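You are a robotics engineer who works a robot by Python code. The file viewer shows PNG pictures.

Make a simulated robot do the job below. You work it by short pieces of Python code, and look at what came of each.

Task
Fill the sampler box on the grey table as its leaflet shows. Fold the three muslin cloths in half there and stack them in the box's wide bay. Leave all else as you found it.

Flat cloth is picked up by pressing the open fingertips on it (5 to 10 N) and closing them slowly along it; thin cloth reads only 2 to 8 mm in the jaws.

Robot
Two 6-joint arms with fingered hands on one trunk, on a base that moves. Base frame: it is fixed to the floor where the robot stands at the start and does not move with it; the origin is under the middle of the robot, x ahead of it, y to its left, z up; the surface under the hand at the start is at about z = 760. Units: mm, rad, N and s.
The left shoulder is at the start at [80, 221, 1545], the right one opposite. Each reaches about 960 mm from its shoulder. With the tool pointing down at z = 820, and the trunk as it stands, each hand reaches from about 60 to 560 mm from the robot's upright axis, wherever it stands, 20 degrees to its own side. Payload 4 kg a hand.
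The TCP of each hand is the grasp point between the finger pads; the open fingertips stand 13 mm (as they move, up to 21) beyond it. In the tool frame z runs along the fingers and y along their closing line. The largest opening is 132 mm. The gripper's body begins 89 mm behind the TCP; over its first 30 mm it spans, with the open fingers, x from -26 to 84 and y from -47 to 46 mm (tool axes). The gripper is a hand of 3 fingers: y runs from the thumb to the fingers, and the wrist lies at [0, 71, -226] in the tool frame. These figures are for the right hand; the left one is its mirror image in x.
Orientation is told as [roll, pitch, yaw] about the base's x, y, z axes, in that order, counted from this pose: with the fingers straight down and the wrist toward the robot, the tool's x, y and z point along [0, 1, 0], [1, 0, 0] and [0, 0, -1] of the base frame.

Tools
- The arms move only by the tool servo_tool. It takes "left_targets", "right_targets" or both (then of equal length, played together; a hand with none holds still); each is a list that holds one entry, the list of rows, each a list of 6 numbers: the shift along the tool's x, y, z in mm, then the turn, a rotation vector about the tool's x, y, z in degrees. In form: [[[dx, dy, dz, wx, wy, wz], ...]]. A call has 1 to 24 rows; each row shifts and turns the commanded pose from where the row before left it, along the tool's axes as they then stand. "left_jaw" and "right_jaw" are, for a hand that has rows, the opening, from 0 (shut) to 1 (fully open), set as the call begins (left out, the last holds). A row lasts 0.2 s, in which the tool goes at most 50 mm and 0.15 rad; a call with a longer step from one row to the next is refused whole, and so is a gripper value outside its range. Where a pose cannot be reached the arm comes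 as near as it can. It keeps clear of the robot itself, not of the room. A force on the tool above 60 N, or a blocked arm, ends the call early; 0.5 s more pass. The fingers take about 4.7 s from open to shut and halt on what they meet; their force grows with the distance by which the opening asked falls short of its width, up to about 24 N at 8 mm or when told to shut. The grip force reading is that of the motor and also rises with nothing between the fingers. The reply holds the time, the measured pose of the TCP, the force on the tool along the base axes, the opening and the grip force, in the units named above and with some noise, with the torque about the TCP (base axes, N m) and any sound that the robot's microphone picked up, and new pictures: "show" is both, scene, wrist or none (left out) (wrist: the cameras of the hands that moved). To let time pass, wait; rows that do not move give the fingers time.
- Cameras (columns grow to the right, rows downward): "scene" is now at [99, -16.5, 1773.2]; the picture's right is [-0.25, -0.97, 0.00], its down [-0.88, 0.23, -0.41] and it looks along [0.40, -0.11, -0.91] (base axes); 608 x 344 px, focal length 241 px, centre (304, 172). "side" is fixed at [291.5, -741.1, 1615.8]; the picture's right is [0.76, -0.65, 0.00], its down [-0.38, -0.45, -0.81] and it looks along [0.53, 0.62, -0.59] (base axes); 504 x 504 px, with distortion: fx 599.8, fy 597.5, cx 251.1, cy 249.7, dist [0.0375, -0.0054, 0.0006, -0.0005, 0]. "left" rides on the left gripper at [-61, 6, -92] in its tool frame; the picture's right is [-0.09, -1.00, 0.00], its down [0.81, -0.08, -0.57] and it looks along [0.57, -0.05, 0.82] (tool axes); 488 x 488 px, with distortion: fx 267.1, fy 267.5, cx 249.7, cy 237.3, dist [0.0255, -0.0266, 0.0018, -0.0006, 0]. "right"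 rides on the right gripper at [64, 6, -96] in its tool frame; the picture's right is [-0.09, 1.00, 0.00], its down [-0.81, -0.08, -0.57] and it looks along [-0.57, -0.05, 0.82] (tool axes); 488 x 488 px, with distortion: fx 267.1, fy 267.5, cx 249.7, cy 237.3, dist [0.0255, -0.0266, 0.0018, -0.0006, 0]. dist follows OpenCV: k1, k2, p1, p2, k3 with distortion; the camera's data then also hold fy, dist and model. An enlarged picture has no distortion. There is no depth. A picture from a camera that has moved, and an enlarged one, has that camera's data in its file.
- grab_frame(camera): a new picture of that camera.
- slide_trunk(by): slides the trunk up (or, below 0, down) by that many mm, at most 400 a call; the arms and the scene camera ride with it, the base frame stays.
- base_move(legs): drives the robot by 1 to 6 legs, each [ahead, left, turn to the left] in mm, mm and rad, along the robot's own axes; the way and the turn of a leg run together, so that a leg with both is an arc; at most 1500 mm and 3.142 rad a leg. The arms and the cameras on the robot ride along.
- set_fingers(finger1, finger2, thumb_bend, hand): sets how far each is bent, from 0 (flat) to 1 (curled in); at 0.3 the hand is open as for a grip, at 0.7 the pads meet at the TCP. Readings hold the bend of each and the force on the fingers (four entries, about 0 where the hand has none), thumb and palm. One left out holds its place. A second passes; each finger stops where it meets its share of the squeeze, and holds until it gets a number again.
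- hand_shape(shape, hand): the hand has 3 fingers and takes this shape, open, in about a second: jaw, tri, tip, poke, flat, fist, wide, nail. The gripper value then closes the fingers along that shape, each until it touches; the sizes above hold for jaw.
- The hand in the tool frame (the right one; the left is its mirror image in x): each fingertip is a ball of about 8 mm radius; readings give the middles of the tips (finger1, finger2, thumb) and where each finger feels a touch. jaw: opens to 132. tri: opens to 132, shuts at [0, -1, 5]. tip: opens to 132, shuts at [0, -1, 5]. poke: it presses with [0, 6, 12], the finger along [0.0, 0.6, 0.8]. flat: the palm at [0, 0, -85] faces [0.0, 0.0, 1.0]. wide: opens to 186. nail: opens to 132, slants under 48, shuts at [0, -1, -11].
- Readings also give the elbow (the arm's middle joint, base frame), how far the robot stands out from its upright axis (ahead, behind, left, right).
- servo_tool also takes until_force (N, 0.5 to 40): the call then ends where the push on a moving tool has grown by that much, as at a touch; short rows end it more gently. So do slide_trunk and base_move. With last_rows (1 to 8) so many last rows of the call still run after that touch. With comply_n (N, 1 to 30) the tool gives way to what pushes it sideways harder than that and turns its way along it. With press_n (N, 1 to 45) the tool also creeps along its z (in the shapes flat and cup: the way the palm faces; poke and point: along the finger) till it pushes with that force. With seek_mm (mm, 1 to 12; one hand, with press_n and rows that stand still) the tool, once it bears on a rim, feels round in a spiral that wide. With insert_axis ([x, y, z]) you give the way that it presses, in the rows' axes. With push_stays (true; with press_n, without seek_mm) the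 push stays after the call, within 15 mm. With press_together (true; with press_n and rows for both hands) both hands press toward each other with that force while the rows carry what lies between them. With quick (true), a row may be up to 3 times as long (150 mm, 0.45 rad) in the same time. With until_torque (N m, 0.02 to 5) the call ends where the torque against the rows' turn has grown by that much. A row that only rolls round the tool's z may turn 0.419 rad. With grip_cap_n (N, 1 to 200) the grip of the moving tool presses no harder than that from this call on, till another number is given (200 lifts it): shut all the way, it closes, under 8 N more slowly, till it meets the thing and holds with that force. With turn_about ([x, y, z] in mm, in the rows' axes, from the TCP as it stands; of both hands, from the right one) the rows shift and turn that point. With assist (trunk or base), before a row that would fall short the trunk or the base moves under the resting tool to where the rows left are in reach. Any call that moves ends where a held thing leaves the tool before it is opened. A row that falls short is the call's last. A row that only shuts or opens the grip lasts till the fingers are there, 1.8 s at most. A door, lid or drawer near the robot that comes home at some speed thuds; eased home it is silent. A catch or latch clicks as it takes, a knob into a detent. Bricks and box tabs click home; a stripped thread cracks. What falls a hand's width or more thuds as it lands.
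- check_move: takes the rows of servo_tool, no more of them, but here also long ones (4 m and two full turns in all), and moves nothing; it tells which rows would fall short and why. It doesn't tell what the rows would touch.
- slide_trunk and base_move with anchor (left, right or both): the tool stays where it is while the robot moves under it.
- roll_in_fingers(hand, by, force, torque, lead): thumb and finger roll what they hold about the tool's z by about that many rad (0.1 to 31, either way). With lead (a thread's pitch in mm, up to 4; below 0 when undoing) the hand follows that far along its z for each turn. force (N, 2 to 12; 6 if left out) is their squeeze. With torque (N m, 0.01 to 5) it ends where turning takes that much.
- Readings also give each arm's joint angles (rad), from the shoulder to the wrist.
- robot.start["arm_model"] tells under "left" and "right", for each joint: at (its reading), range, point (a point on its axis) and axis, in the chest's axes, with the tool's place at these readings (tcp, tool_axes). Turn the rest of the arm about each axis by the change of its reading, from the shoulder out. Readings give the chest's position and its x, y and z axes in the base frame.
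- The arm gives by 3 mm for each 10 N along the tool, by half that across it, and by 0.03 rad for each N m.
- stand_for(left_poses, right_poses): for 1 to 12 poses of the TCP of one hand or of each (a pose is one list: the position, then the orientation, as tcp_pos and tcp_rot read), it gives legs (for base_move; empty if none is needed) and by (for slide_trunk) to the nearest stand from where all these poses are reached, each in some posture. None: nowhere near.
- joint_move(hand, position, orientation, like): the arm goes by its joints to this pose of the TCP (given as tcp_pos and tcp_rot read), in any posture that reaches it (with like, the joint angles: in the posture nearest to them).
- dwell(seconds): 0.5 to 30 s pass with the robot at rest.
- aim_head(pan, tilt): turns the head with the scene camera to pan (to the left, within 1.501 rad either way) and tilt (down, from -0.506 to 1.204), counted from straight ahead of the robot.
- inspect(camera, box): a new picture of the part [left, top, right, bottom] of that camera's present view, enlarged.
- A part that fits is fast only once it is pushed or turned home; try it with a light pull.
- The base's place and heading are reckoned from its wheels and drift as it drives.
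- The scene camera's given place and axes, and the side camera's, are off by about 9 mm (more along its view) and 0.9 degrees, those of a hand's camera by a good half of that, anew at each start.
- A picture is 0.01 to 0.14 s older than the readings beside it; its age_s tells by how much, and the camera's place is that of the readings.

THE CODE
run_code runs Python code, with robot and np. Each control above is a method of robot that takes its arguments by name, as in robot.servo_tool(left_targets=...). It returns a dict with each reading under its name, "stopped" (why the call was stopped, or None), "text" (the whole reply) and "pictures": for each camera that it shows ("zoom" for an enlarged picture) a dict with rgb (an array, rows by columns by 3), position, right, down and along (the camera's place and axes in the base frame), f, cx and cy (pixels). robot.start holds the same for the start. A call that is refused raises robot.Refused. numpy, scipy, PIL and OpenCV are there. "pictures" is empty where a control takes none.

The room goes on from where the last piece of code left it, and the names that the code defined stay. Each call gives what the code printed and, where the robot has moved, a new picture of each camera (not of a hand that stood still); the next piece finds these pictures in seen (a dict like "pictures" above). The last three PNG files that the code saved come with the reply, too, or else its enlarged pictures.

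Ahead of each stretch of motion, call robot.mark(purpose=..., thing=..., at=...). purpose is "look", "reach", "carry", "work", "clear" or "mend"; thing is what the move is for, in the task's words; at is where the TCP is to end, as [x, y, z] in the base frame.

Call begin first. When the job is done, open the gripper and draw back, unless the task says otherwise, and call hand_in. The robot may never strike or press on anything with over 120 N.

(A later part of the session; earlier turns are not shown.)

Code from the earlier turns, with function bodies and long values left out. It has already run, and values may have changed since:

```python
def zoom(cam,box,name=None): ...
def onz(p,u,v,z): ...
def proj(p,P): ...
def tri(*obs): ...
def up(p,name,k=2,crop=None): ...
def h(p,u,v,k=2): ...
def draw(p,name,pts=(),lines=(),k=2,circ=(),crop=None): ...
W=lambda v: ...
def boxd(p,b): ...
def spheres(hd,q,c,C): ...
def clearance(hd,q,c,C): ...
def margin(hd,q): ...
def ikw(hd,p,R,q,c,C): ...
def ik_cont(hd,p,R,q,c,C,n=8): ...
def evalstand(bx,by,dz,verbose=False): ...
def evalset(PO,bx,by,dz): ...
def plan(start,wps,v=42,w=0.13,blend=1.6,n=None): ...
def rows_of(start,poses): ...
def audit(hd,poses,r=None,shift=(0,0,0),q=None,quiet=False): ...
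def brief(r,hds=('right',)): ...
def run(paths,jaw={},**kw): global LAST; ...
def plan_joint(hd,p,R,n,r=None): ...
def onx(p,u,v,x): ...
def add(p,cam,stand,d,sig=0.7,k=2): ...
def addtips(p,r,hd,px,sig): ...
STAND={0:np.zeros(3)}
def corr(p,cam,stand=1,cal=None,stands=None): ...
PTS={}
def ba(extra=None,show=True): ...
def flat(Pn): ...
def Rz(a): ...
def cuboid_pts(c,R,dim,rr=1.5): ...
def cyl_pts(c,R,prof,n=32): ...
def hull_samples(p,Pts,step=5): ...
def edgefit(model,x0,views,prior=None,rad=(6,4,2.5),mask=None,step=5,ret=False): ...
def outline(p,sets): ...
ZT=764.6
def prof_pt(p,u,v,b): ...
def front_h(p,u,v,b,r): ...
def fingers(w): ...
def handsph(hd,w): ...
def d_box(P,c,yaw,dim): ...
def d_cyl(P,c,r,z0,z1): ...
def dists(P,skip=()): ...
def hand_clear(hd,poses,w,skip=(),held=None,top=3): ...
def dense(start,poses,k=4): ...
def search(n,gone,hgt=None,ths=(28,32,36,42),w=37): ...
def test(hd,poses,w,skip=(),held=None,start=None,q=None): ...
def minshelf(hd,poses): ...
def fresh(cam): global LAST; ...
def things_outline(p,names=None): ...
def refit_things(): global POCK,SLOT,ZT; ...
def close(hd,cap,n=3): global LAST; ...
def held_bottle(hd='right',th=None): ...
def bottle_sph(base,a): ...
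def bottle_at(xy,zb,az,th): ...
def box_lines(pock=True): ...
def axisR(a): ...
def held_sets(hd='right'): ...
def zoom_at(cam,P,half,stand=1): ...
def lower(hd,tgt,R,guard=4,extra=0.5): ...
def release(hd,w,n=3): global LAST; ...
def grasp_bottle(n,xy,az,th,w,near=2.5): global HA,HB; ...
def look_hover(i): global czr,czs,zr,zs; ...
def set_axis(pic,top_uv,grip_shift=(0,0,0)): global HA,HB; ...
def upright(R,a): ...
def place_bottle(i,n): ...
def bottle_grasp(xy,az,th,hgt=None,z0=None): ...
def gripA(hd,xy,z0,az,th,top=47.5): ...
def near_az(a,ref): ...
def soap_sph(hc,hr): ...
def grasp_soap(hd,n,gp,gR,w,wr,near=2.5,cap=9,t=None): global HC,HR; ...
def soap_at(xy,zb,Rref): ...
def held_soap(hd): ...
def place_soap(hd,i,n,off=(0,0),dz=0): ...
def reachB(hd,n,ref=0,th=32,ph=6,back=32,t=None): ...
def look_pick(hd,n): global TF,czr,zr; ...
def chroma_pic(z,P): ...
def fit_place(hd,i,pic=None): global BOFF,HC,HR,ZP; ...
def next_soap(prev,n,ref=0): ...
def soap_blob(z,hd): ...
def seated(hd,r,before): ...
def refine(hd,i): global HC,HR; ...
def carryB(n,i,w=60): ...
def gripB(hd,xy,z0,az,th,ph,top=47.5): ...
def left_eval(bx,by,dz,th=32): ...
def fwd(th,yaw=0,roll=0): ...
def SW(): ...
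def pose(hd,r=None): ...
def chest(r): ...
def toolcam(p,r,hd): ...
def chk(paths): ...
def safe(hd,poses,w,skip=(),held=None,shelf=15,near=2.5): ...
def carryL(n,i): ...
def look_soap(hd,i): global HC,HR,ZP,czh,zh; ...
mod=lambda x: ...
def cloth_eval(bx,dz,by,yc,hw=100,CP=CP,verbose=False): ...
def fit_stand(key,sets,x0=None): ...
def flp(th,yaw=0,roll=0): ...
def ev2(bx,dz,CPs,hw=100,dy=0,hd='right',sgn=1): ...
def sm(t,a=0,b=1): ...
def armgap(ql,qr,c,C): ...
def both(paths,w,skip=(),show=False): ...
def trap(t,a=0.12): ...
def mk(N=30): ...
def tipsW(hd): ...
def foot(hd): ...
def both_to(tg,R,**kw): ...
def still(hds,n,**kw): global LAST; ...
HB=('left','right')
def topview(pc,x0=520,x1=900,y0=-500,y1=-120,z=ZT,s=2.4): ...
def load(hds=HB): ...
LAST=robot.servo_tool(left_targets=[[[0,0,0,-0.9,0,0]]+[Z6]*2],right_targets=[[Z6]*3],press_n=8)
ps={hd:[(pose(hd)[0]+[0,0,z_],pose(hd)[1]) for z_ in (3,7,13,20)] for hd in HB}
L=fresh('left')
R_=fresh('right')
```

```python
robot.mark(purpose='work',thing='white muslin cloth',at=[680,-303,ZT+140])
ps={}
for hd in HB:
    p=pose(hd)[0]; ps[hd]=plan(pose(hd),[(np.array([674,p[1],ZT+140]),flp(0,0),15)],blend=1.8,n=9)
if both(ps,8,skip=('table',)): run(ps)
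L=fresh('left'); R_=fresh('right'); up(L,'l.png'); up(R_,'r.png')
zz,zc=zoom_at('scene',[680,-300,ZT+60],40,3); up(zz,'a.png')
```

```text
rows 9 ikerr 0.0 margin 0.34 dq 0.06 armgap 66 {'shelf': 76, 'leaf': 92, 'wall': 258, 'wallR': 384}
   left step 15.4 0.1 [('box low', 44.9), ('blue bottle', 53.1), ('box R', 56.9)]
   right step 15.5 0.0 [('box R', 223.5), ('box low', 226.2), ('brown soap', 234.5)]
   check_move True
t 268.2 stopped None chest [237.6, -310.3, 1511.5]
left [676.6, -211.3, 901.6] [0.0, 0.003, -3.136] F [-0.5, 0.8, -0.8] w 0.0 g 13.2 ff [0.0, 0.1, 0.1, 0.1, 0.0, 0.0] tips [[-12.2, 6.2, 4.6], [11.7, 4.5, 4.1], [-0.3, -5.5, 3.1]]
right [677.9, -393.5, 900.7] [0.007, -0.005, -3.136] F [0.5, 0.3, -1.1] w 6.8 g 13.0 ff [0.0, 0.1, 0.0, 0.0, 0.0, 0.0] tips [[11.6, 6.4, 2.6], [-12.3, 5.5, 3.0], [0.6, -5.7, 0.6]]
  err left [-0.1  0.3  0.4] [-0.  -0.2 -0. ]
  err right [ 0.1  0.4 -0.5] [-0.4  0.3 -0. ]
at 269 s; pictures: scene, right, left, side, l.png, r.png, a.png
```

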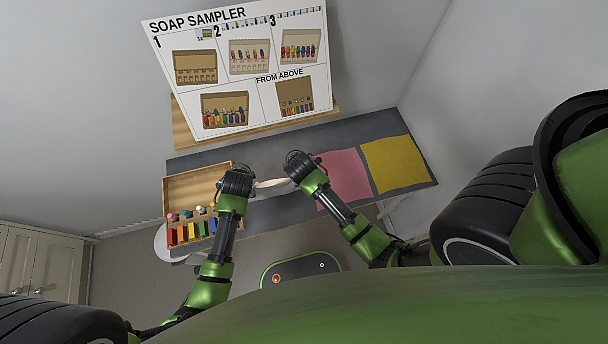

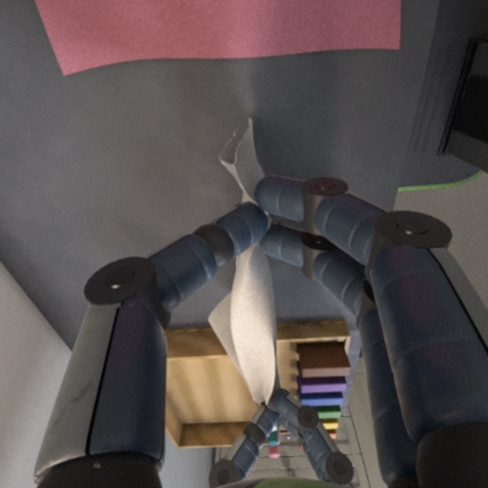

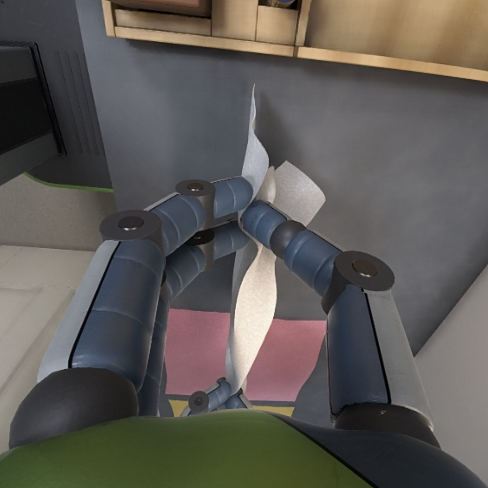

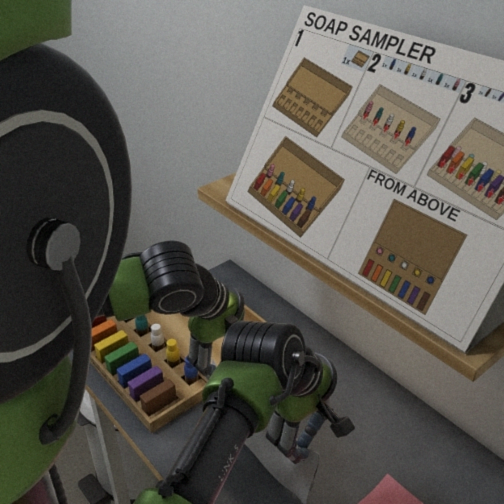

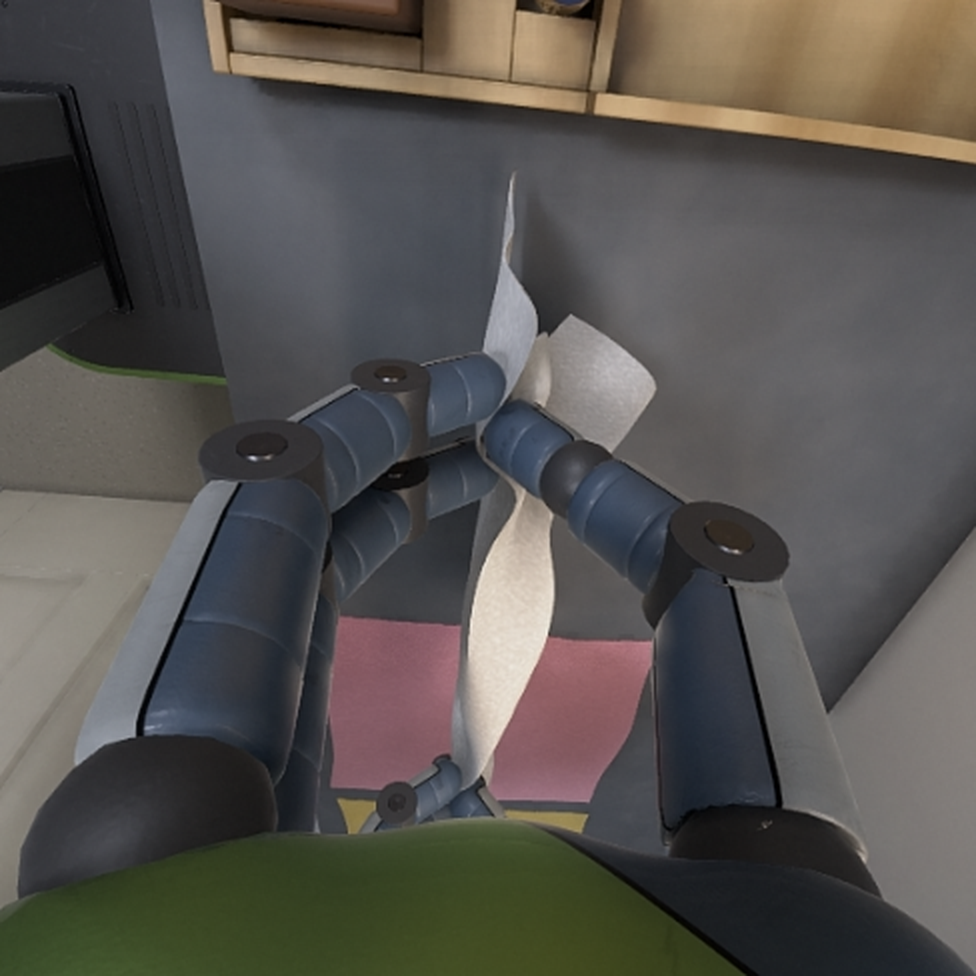

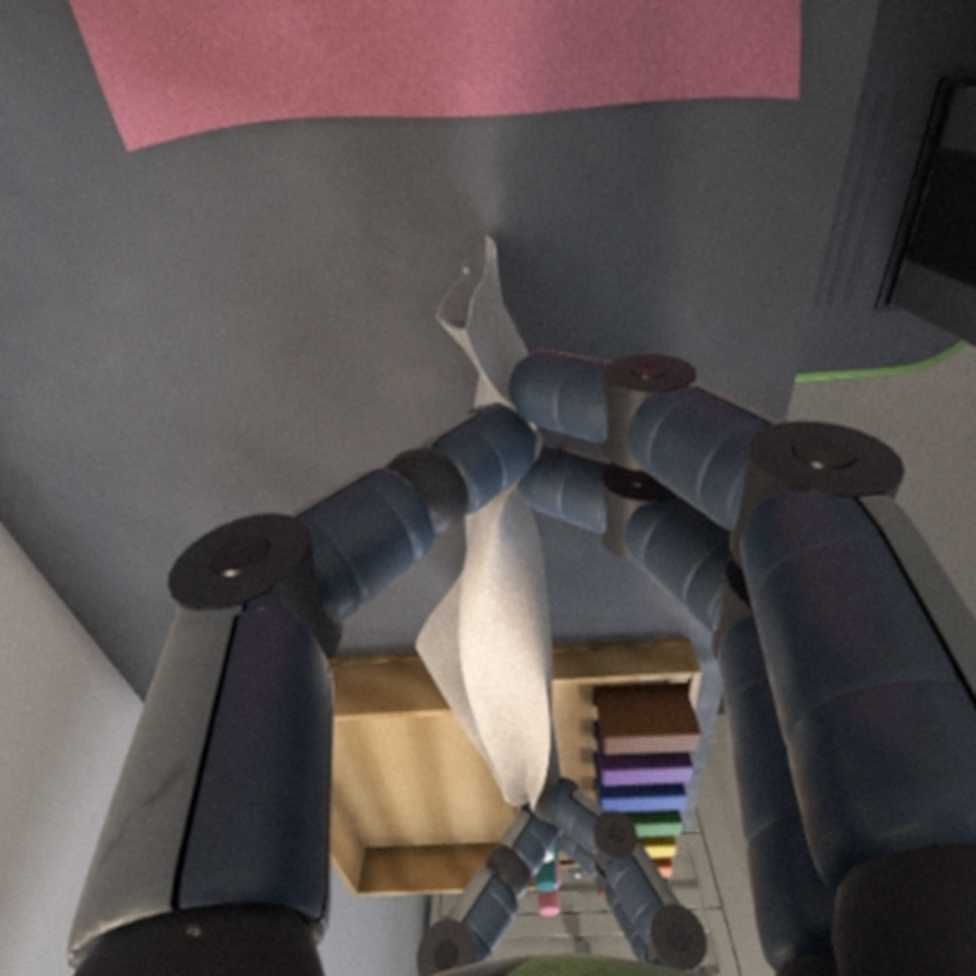

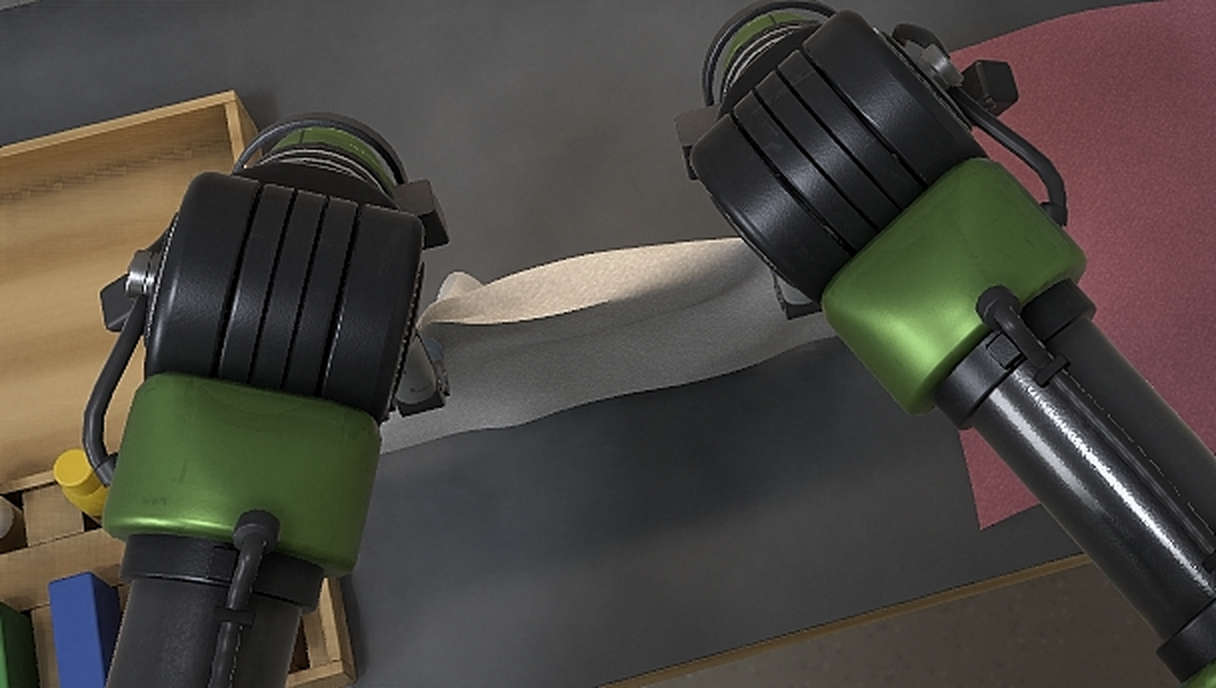

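```python
z=zoom('side',[220,400,350,504]); up(z,'a.png'); zs=corr(z,'side',3)
Lc=corr(L,'left',3); Rc=corr(R_,'right',3)
for nm,pc,uv in (('NL',Lc,(514,172)),('FL',Lc,(571,314)),('bulge',Lc,(656,385)),('NR',Rc,(490,237)),('FR',Rc,(465,270))):
    print(nm,[np.round(onz(*h(pc,*uv),z_)).tolist() for z_ in (765,775,785,795,820)])
print('bulge',tri(h(Lc,656,385),h(Rc,417,645)))
for uv in ((385,452),(520,425),(600,402),(740,368),(830,337)): print([np.round(onz(*h(zc,*uv),z_)).tolist() for z_ in (765,780,795)])
z2=zoom('left',[200,60,360,240]); up(z2,'b.png')
z3=zoom('right',[180,100,300,220]); up(z3,'c.png')
```

```text
NL [[675.0, -171.0, 765.0], [675.0, -170.0, 775.0], [674.0, -169.0, 785.0], [674.0, -168.0, 795.0], [673.0, -166.0, 820.0]]
FL [[708.0, -226.0, 765.0], [706.0, -223.0, 775.0], [704.0, -220.0, 785.0], [703.0, -216.0, 795.0], [698.0, -208.0, 820.0]]
bulge [[756.0, -258.0, 765.0], [753.0, -253.0, 775.0], [749.0, -249.0, 785.0], [746.0, -244.0, 795.0], [736.0, -233.0, 820.0]]
NR [[683.0, -413.0, 765.0], [682.0, -415.0, 775.0], [682.0, -417.0, 785.0], [682.0, -418.0, 795.0], [681.0, -423.0, 820.0]]
FR [[695.0, -401.0, 765.0], [694.0, -403.0, 775.0], [693.0, -406.0, 785.0], [692.0, -408.0, 795.0], [690.0, -414.0, 820.0]]
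bulge (array([ 737.2, -232.5,  821.8]), [1.4, 1.4])
[[679.0, -180.0, 765.0], [674.0, -182.0, 780.0], [669.0, -184.0, 795.0]]
[[675.0, -246.0, 765.0], [670.0, -247.0, 780.0], [664.0, -248.0, 795.0]]
[[676.0, -286.0, 765.0], [671.0, -287.0, 780.0], [665.0, -287.0, 795.0]]
[[675.0, -357.0, 765.0], [670.0, -356.0, 780.0], [664.0, -356.0, 795.0]]
[[679.0, -404.0, 765.0], [673.0, -403.0, 780.0], [668.0, -401.0, 795.0]]
at 270 s; pictures: a.png, b.png, c.png
```

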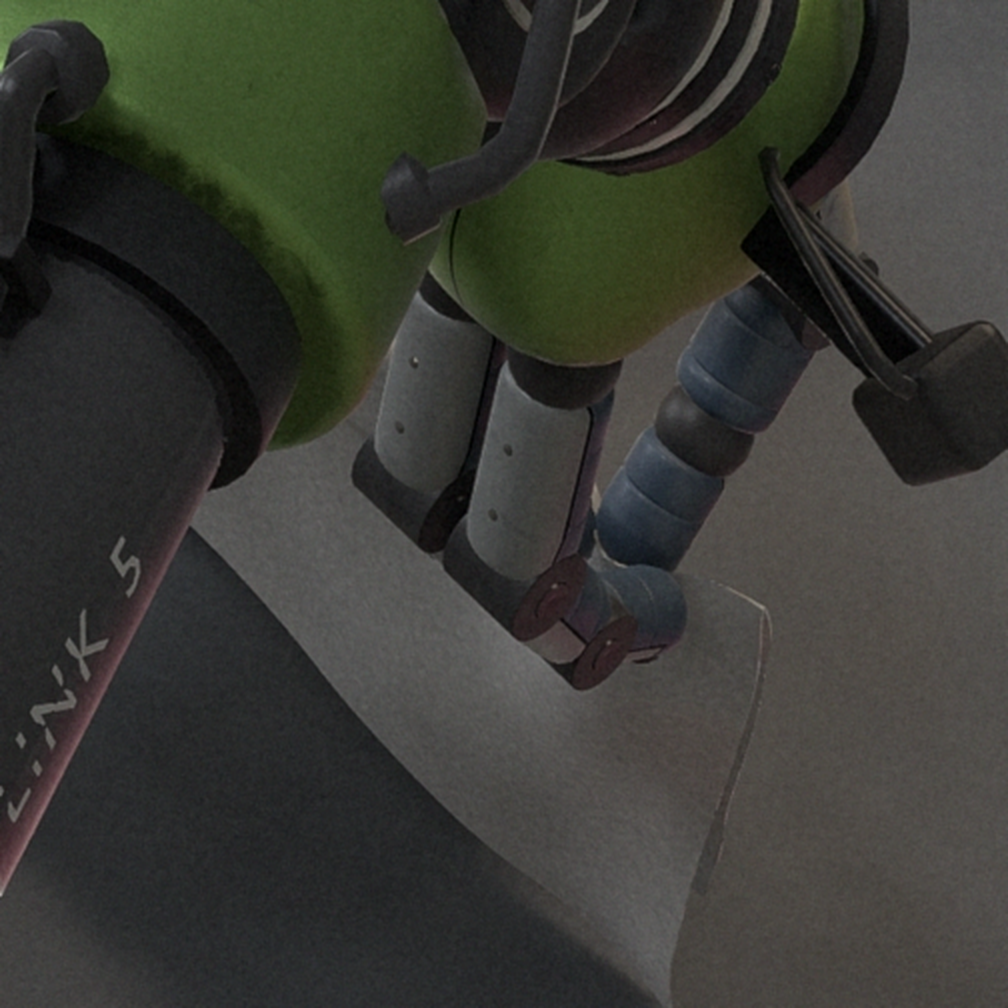

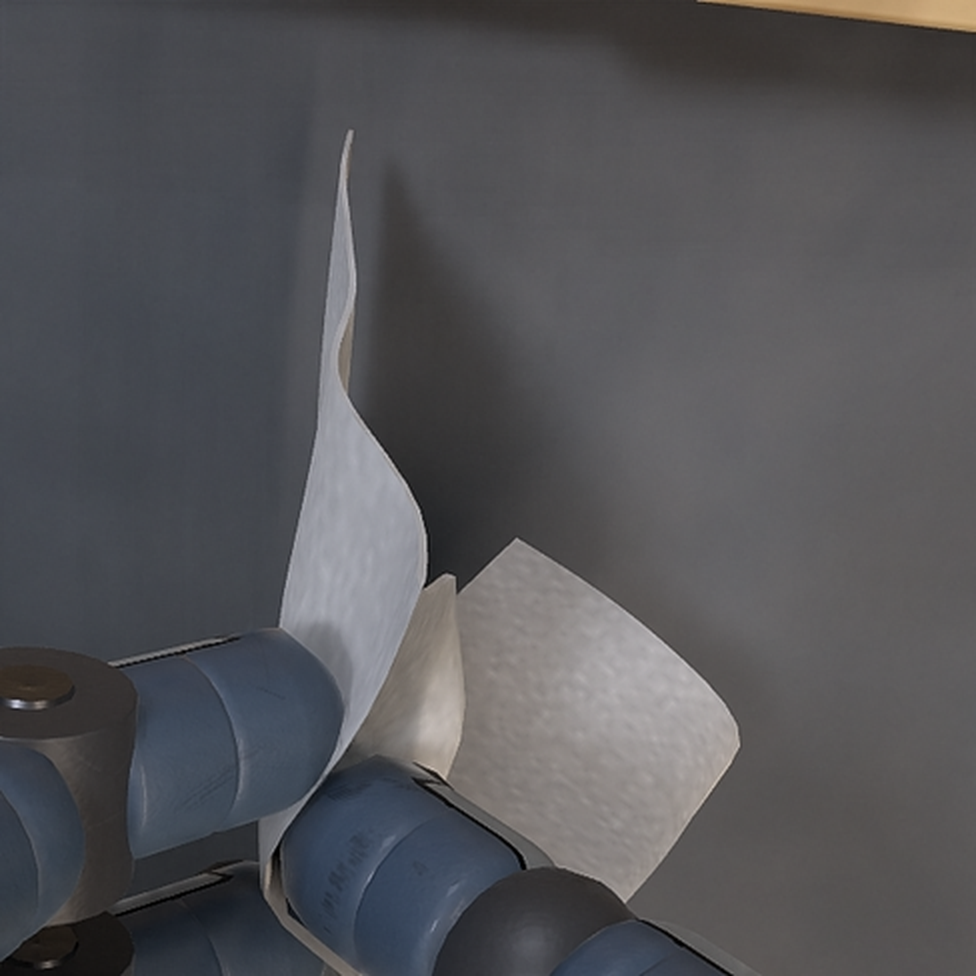

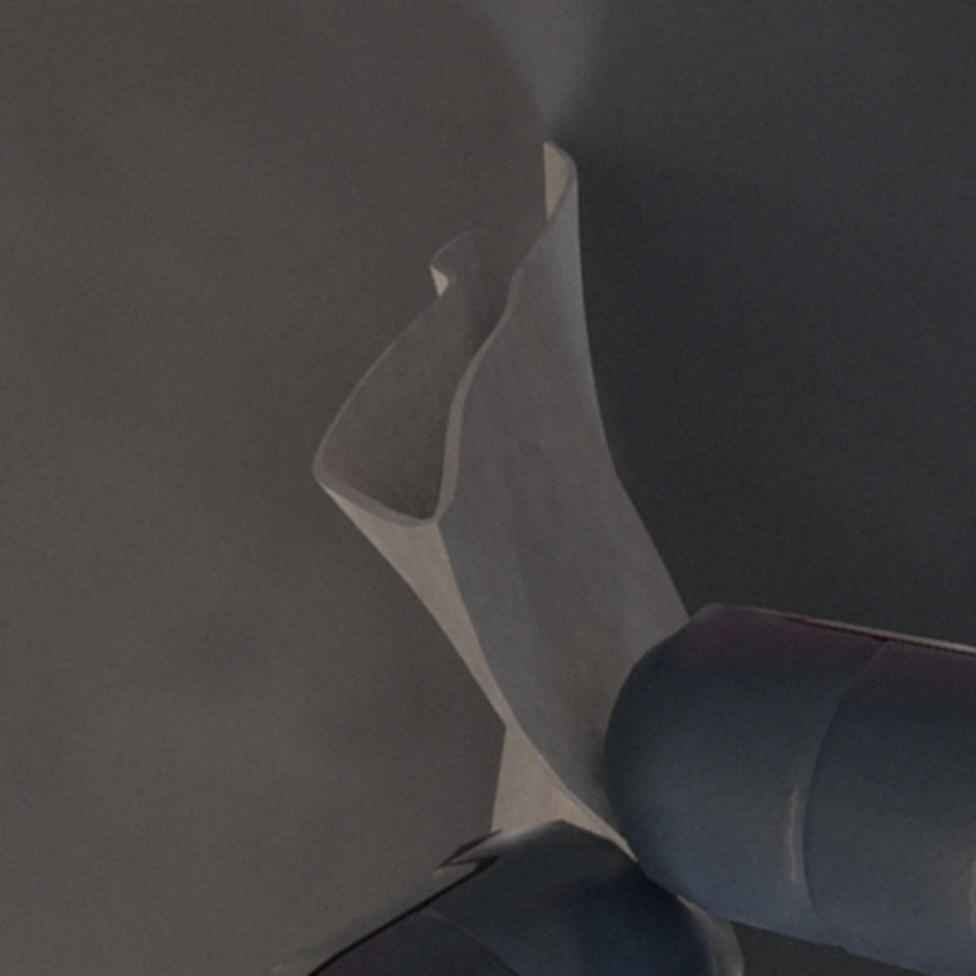

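```python
robot.mark(purpose='carry',thing='white muslin cloth',at=[745,0,797])
ps={}
for hd in HB:
    p=pose(hd)[0]; ps[hd]=plan(pose(hd),[(np.array([720,p[1],940]),flp(14,0)),(np.array([800,p[1],955]),flp(31,0))],v=20,w=0.08,blend=2,n=9)
ok=both(ps,8)
def ev(c,seq,ys=(91,-91),w=8,skip=()):
    for hd,y in zip(HB,ys):
        q=np.array(LAST[hd+'_joint angles']); out=[]
        for x,z,th in seq:
            p=np.array([x,y,z]); q,e=ik_cont(hd,p,flp(th),q,c,np.eye(3)); cl=clearance(hd,q,c,np.eye(3))
            out.append((x,z,th,round(e),round(float(margin(hd,q)[0]),2),cl['shelf'],hand_clear(hd,[(p,flp(th))],w,skip,None,1)[0]))
        print(hd); [print('  ',o) for o in out]
ev(chest(LAST)[0]+[0,303,0],[(800,955,31),(848,935,36),(848,893,33),(815,850,22),(780,820,10),(746,797,-3),(750,830,0),(745,880,10)],w=12)
```

```text
rows 9 ikerr 0.0 margin 0.34 dq 0.09 armgap 65 {'shelf': 15, 'leaf': 46, 'wall': 190, 'wallR': 382}
   left step 20.2 4.6 [('blue bottle', 99.6), ('brown soap', 100.1), ('box R', 104.4)]
   right step 20.4 4.7 [('table', 126.7), ('wall', 146.9), ('box R', 248.1)]
   check_move True
left
   (800, 955, 31, 0, 0.68, 110, ('pink bottle', 125.8))
   (848, 935, 36, 0, 0.97, 114, ('wall', 104.9))
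   (848, 893, 33, 0, 1.09, 127, ('box back', 72.0))
   (815, 850, 22, 0, 0.76, 131, ('box L', 42.8))
   (780, 820, 10, 0, 0.49, 129, ('box L', 30.1))
   (746, 797, -3, 0, 0.33, 124, ('pink bottle', 2.7))
   (750, 830, 0, 0, 0.32, 116, ('pink bottle', 15.7))
   (745, 880, 10, 0, 0.4, 131, ('pink bottle', 44.9))
right
   (800, 955, 31, 0, 0.73, 15, ('blue bottle', 126.1))
   (848, 935, 36, 0, 1.02, 19, ('wall', 104.9))
   (848, 893, 33, 0, 1.13, 48, ('box back', 72.4))
   (815, 850, 22, 0, 0.81, 65, ('box R', 42.5))
   (780, 820, 10, 0, 0.54, 62, ('box R', 29.7))
   (746, 797, -3, 0, 0.37, 53, ('blue bottle', 1.8))
   (750, 830, 0, 0, 0.36, 40, ('blue bottle', 15.1))
   (745, 880, 10, 0, 0.45, 54, ('blue bottle', 45.2))
at 270 s; pictures: scene, side
```

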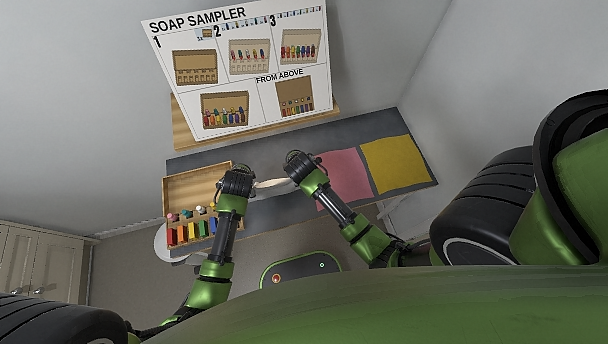

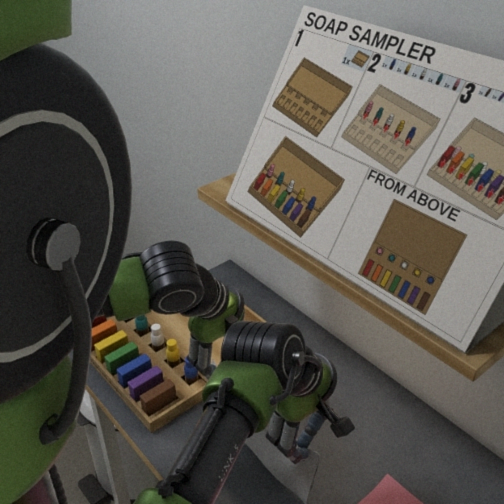

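```python
ps={}
for hd in HB:
    p=pose(hd)[0]; ps[hd]=plan(pose(hd),[(np.array([715,p[1],940]),flp(17,0)),(np.array([770,p[1],955]),flp(36,0))],v=20,w=0.09,blend=2,n=9)
if both(ps,8):
    run(ps)
    if not LAST['stopped']:
        LAST=robot.base_move(legs=[[0,302,0]]); brief(LAST,HB); print(LAST['robot x, y, heading'])
STAND[4]=STAND[3].copy(); STD=4
L=fresh('left'); R_=fresh('right')
zz,zc=zoom_at('scene',[740,0,800],50,4); BP=['FLt','FRt','NLt','NRt','HLo','HRo','tFL','tNL','shLb']
draw(zc,'s.png',pts=[PTS[n] for n in BP]); draw(corr(L,'left',4),'l.png',pts=[PTS[n] for n in BP]); draw(corr(R_,'right',4),'r.png',pts=[PTS[n] for n in BP])
print({n:np.round((proj(zc,PTS[n])[0]+.5)*2-.5).tolist() for n in BP})
```

```text
rows 9 ikerr 0.0 margin 0.34 dq 0.15 armgap 65 {'shelf': 39, 'leaf': 66, 'wall': 228, 'wallR': 373}
   left step 17.1 5.1 [('blue bottle', 99.5), ('brown soap', 100.0), ('box R', 104.4)]
   right step 17.0 5.2 [('table', 126.6), ('wall', 182.9), ('box R', 248.1)]
   check_move True
t 271.8 stopped None chest [237.6, -310.4, 1511.5]
left [772.6, -211.8, 954.6] [-0.004, 0.625, -3.138] F [-0.8, 0.0, -0.9] w 0.0 g 13.2 ff [0.0, 0.1, 0.1, 0.1, 0.0, 0.0] tips [[-12.2, 6.2, 4.6], [12.5, 6.8, 4.5], [-0.3, -5.5, 3.1]]
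right [773.8, -392.4, 955.9] [0.0, 0.635, -3.128] F [1.4, -0.8, 0.7] w 5.3 g 12.5 ff [0.0, 0.0, 0.0, 0.0, 0.0, 0.1] tips [[11.6, 6.4, 2.6], [-12.3, 5.5, 3.0], [-0.2, -5.2, 1.0]]
  err left [-0.1 -1.1 -0.4] [ 0.2  0.2 -0. ]
  err right [-0.   0.5  0.9] [ 0.  -0.4  0.4]
t 274.1 stopped None chest [238.4, -8.1, 1511.5]
left [773.5, 93.7, 955.0] [-0.007, 0.625, -3.136] F [-0.7, -0.1, -0.9] w 0.0 g 13.2 ff [0.0, 0.1, 0.1, 0.0, 0.1, 0.0] tips [[-12.2, 6.2, 4.6], [12.5, 6.8, 4.5], [-0.3, -5.5, 3.1]]
right [774.7, -87.4, 955.6] [-0.002, 0.635, -3.126] F [1.4, -0.8, 0.8] w 4.8 g 13.2 ff [0.1, 0.1, 0.0, 0.1, 0.0, 0.0] tips [[12.0, 6.3, 3.9], [-12.3, 5.5, 3.0], [-0.2, -5.2, 1.0]]
[237.2, -3.9, 0.004]
{'FLt': [341.0, 217.0], 'FRt': [789.0, 108.0], 'NLt': [429.0, 681.0], 'NRt': [922.0, 547.0], 'HLo': [385.0, 469.0], 'HRo': [863.0, 345.0], 'tFL': [333.0, 109.0], 'tNL': [444.0, 743.0], 'shLb': [643.0, 5.0]}
at 274 s; pictures: scene, right, left, side, s.png, l.png, r.png
```

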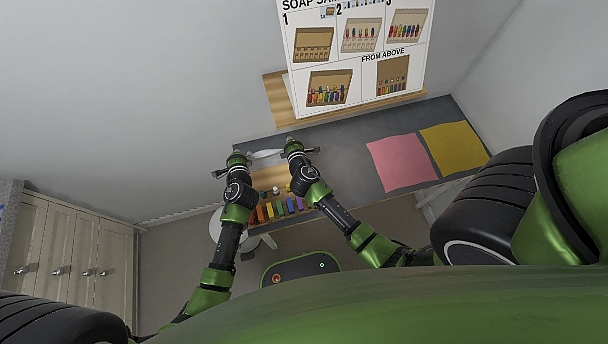

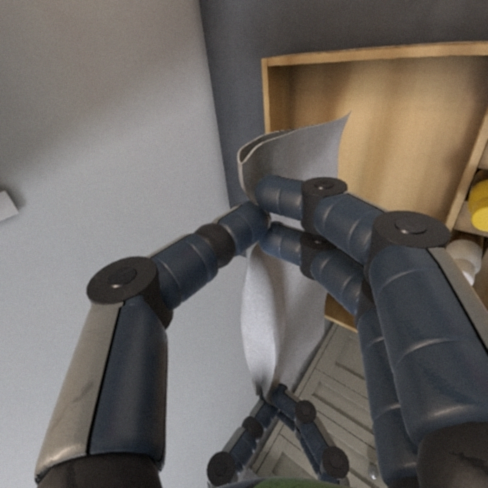

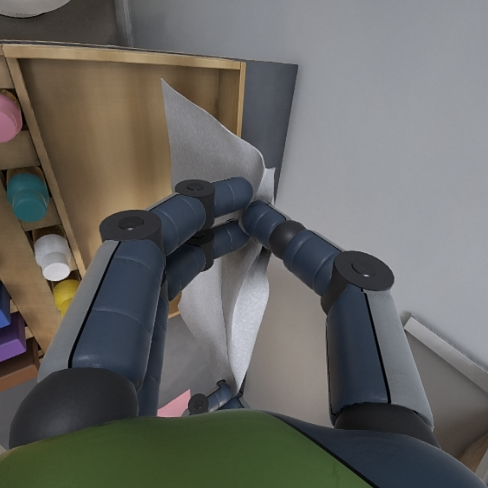

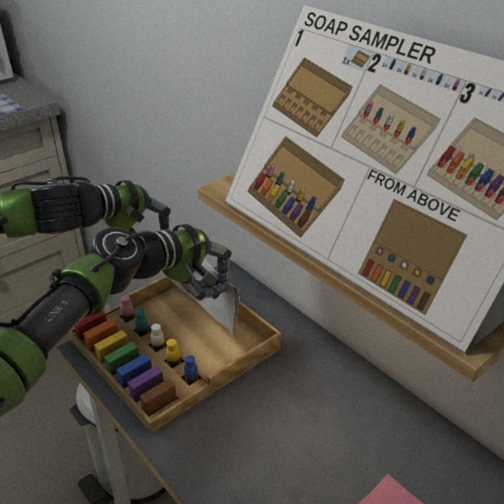

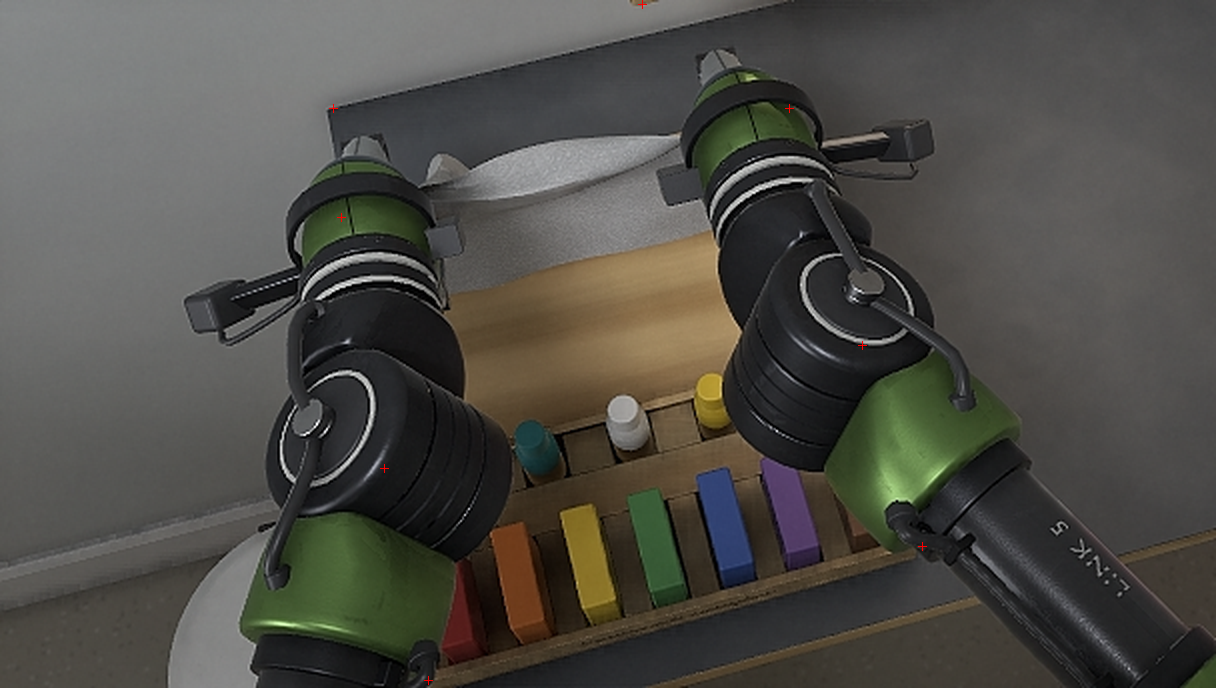

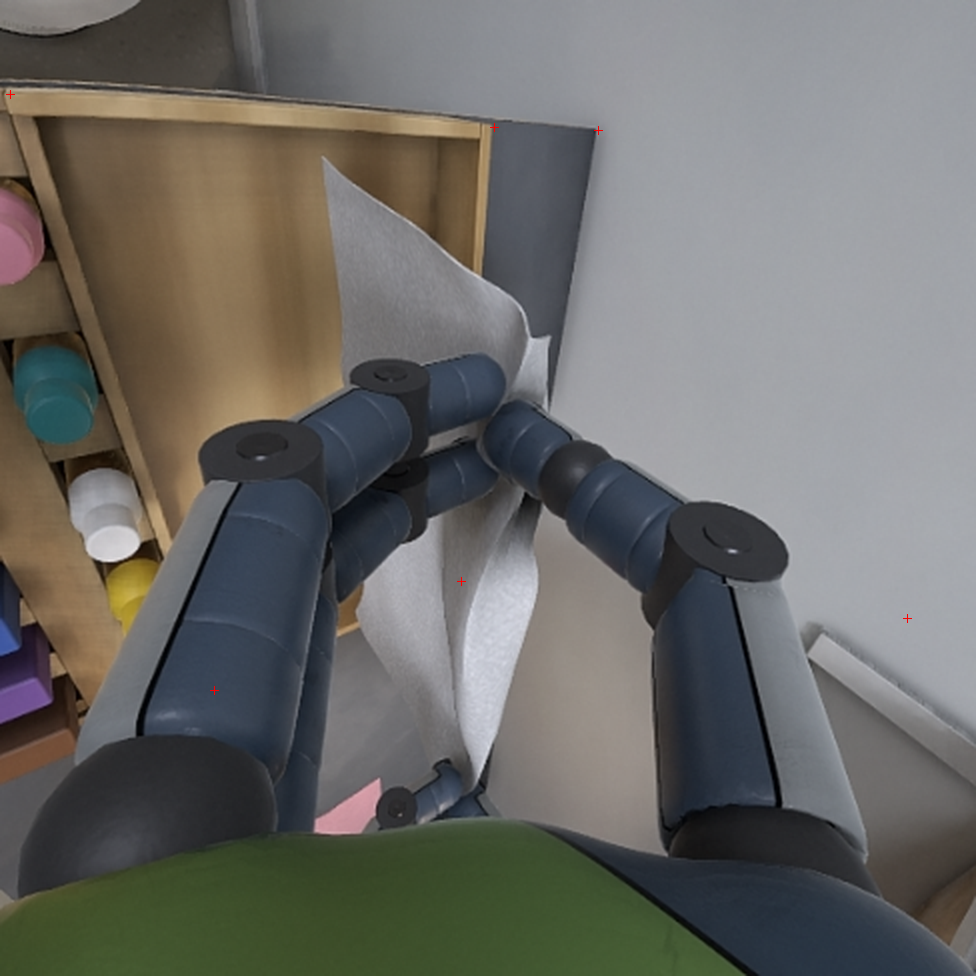

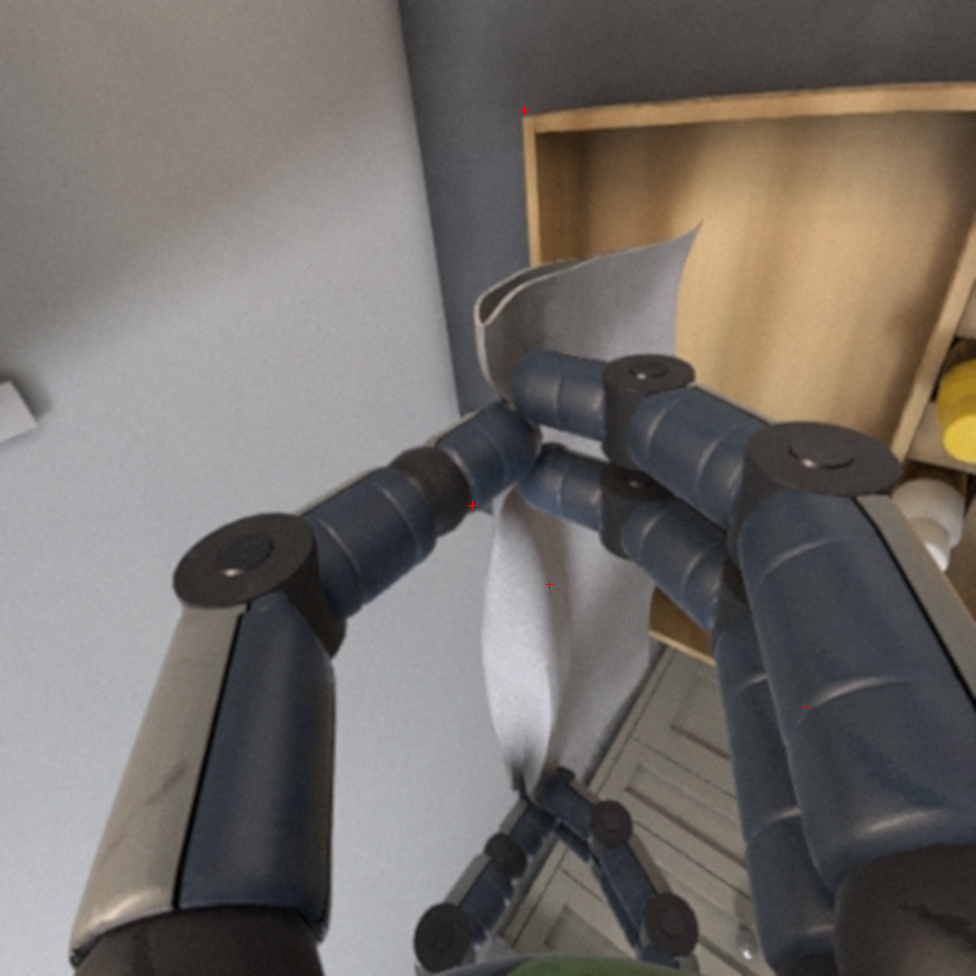

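```python
fit_stand(4,[(zz,'scene',{'tFL':(328,108)}),(L,'left',{'FLt':(490,121),'tFL':(597,128),'HLo':(7,89)}),(R_,'right',{'FRt':(524,117)})])
print(pose('left')[0],pose('right')[0])
Lc=corr(L,'left',4); Rc=corr(R_,'right',4); zc=corr(zz,'scene',4)
z=zoom('side',[150,250,290,390]); up(z,'a.png'); zs=corr(z,'side',4)
for nm,pc,uv in (('NL',Lc,(322,155)),('NR',Rc,(703,220))):
    print(nm,[np.round(onz(*h(pc,*uv),z_)).tolist() for z_ in (815,825,835,845)])
for uv in ((452,293),(580,260),(715,231)): print([np.round(onz(*h(zc,*uv),z_)).tolist() for z_ in (815,825,835)])
z3,zc3=zoom_at('scene',[780,20,900],29,4); up(z3,'b.png')
```

```text
4 [-1.3  3.5 -9.8] [ 0.8  1.2  1.7  0.5  0.8 -1.1 -0.2 -0.3 -0.  -0.4]
[773.1  89.6 955. ] [772.5 -91.5 955.6]
NL [[787.0, 132.0, 815.0], [784.0, 133.0, 825.0], [780.0, 134.0, 835.0], [776.0, 135.0, 845.0]]
NR [[786.0, -110.0, 815.0], [783.0, -112.0, 825.0], [780.0, -114.0, 835.0], [776.0, -116.0, 845.0]]
[[796.0, 85.0, 815.0], [791.0, 84.0, 825.0], [786.0, 83.0, 835.0]]
[[797.0, 5.0, 815.0], [792.0, 5.0, 825.0], [786.0, 5.0, 835.0]]
[[793.0, -80.0, 815.0], [788.0, -79.0, 825.0], [783.0, -78.0, 835.0]]
at 274 s; pictures: a.png, b.png
```

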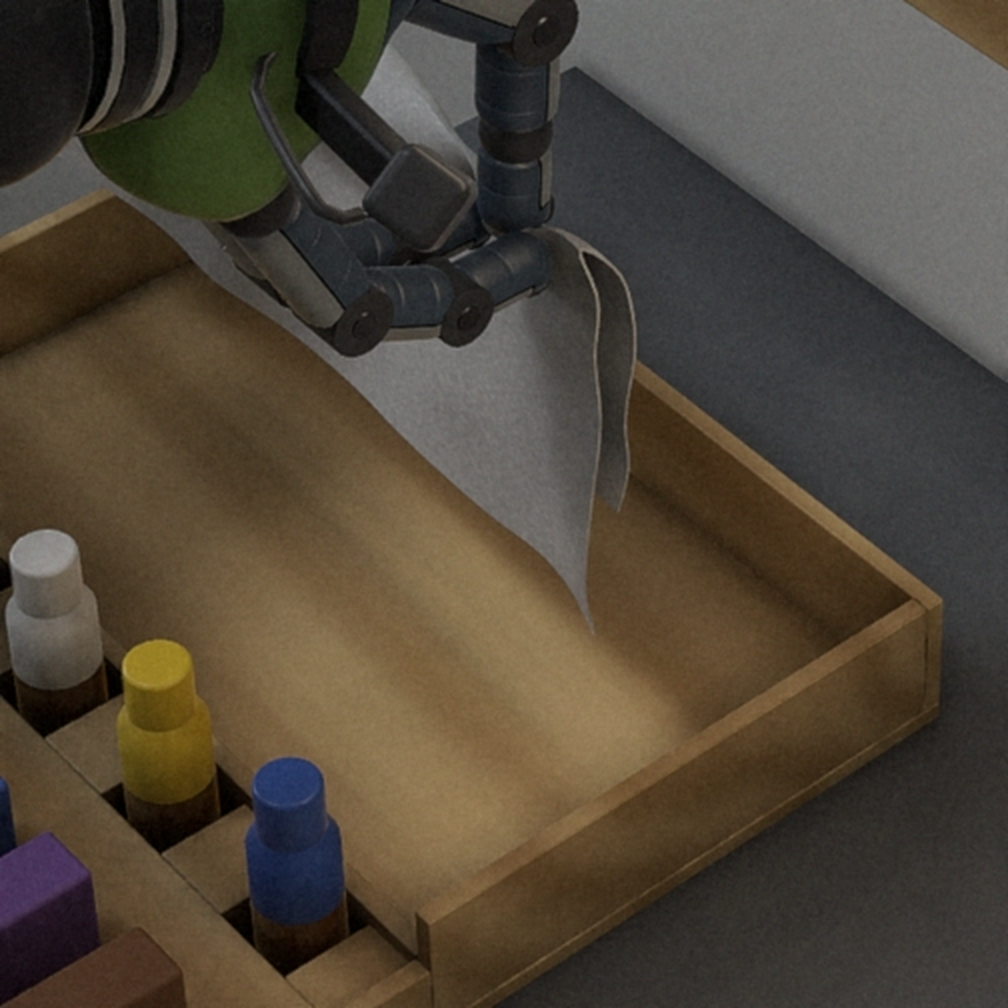

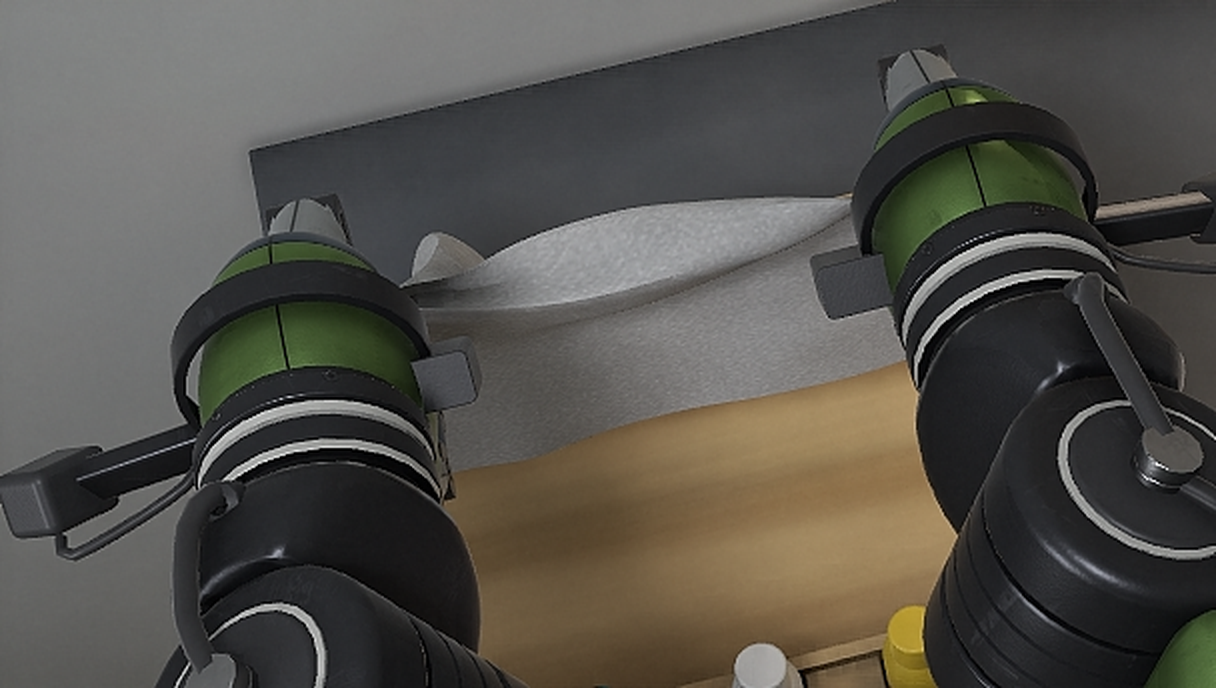

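```python
print('NR',tri(h(Rc,703,220),h(zs,594,634)))
print('apexR',tri(h(Rc,483,323),h(zs,582,250)))
print('FR',[np.round(onz(*h(zs,618,512),z_)).tolist() for z_ in (825,835,845,855,865)])
z4=zoom('right',[220,90,370,240]); up(z4,'a.png')
z5=zoom('left',[140,60,320,240]); up(z5,'b.png')
```

```text
NR (array([ 782.4, -111.2,  825. ]), [0.8, 0.8])
apexR (array([ 772.5, -121.9,  965.5]), [0.5, 0.5])
FR [[815.0, -80.0, 825.0], [809.0, -88.0, 835.0], [802.0, -96.0, 845.0], [796.0, -105.0, 855.0], [789.0, -113.0, 865.0]]
at 274 s; pictures: a.png, b.png
```

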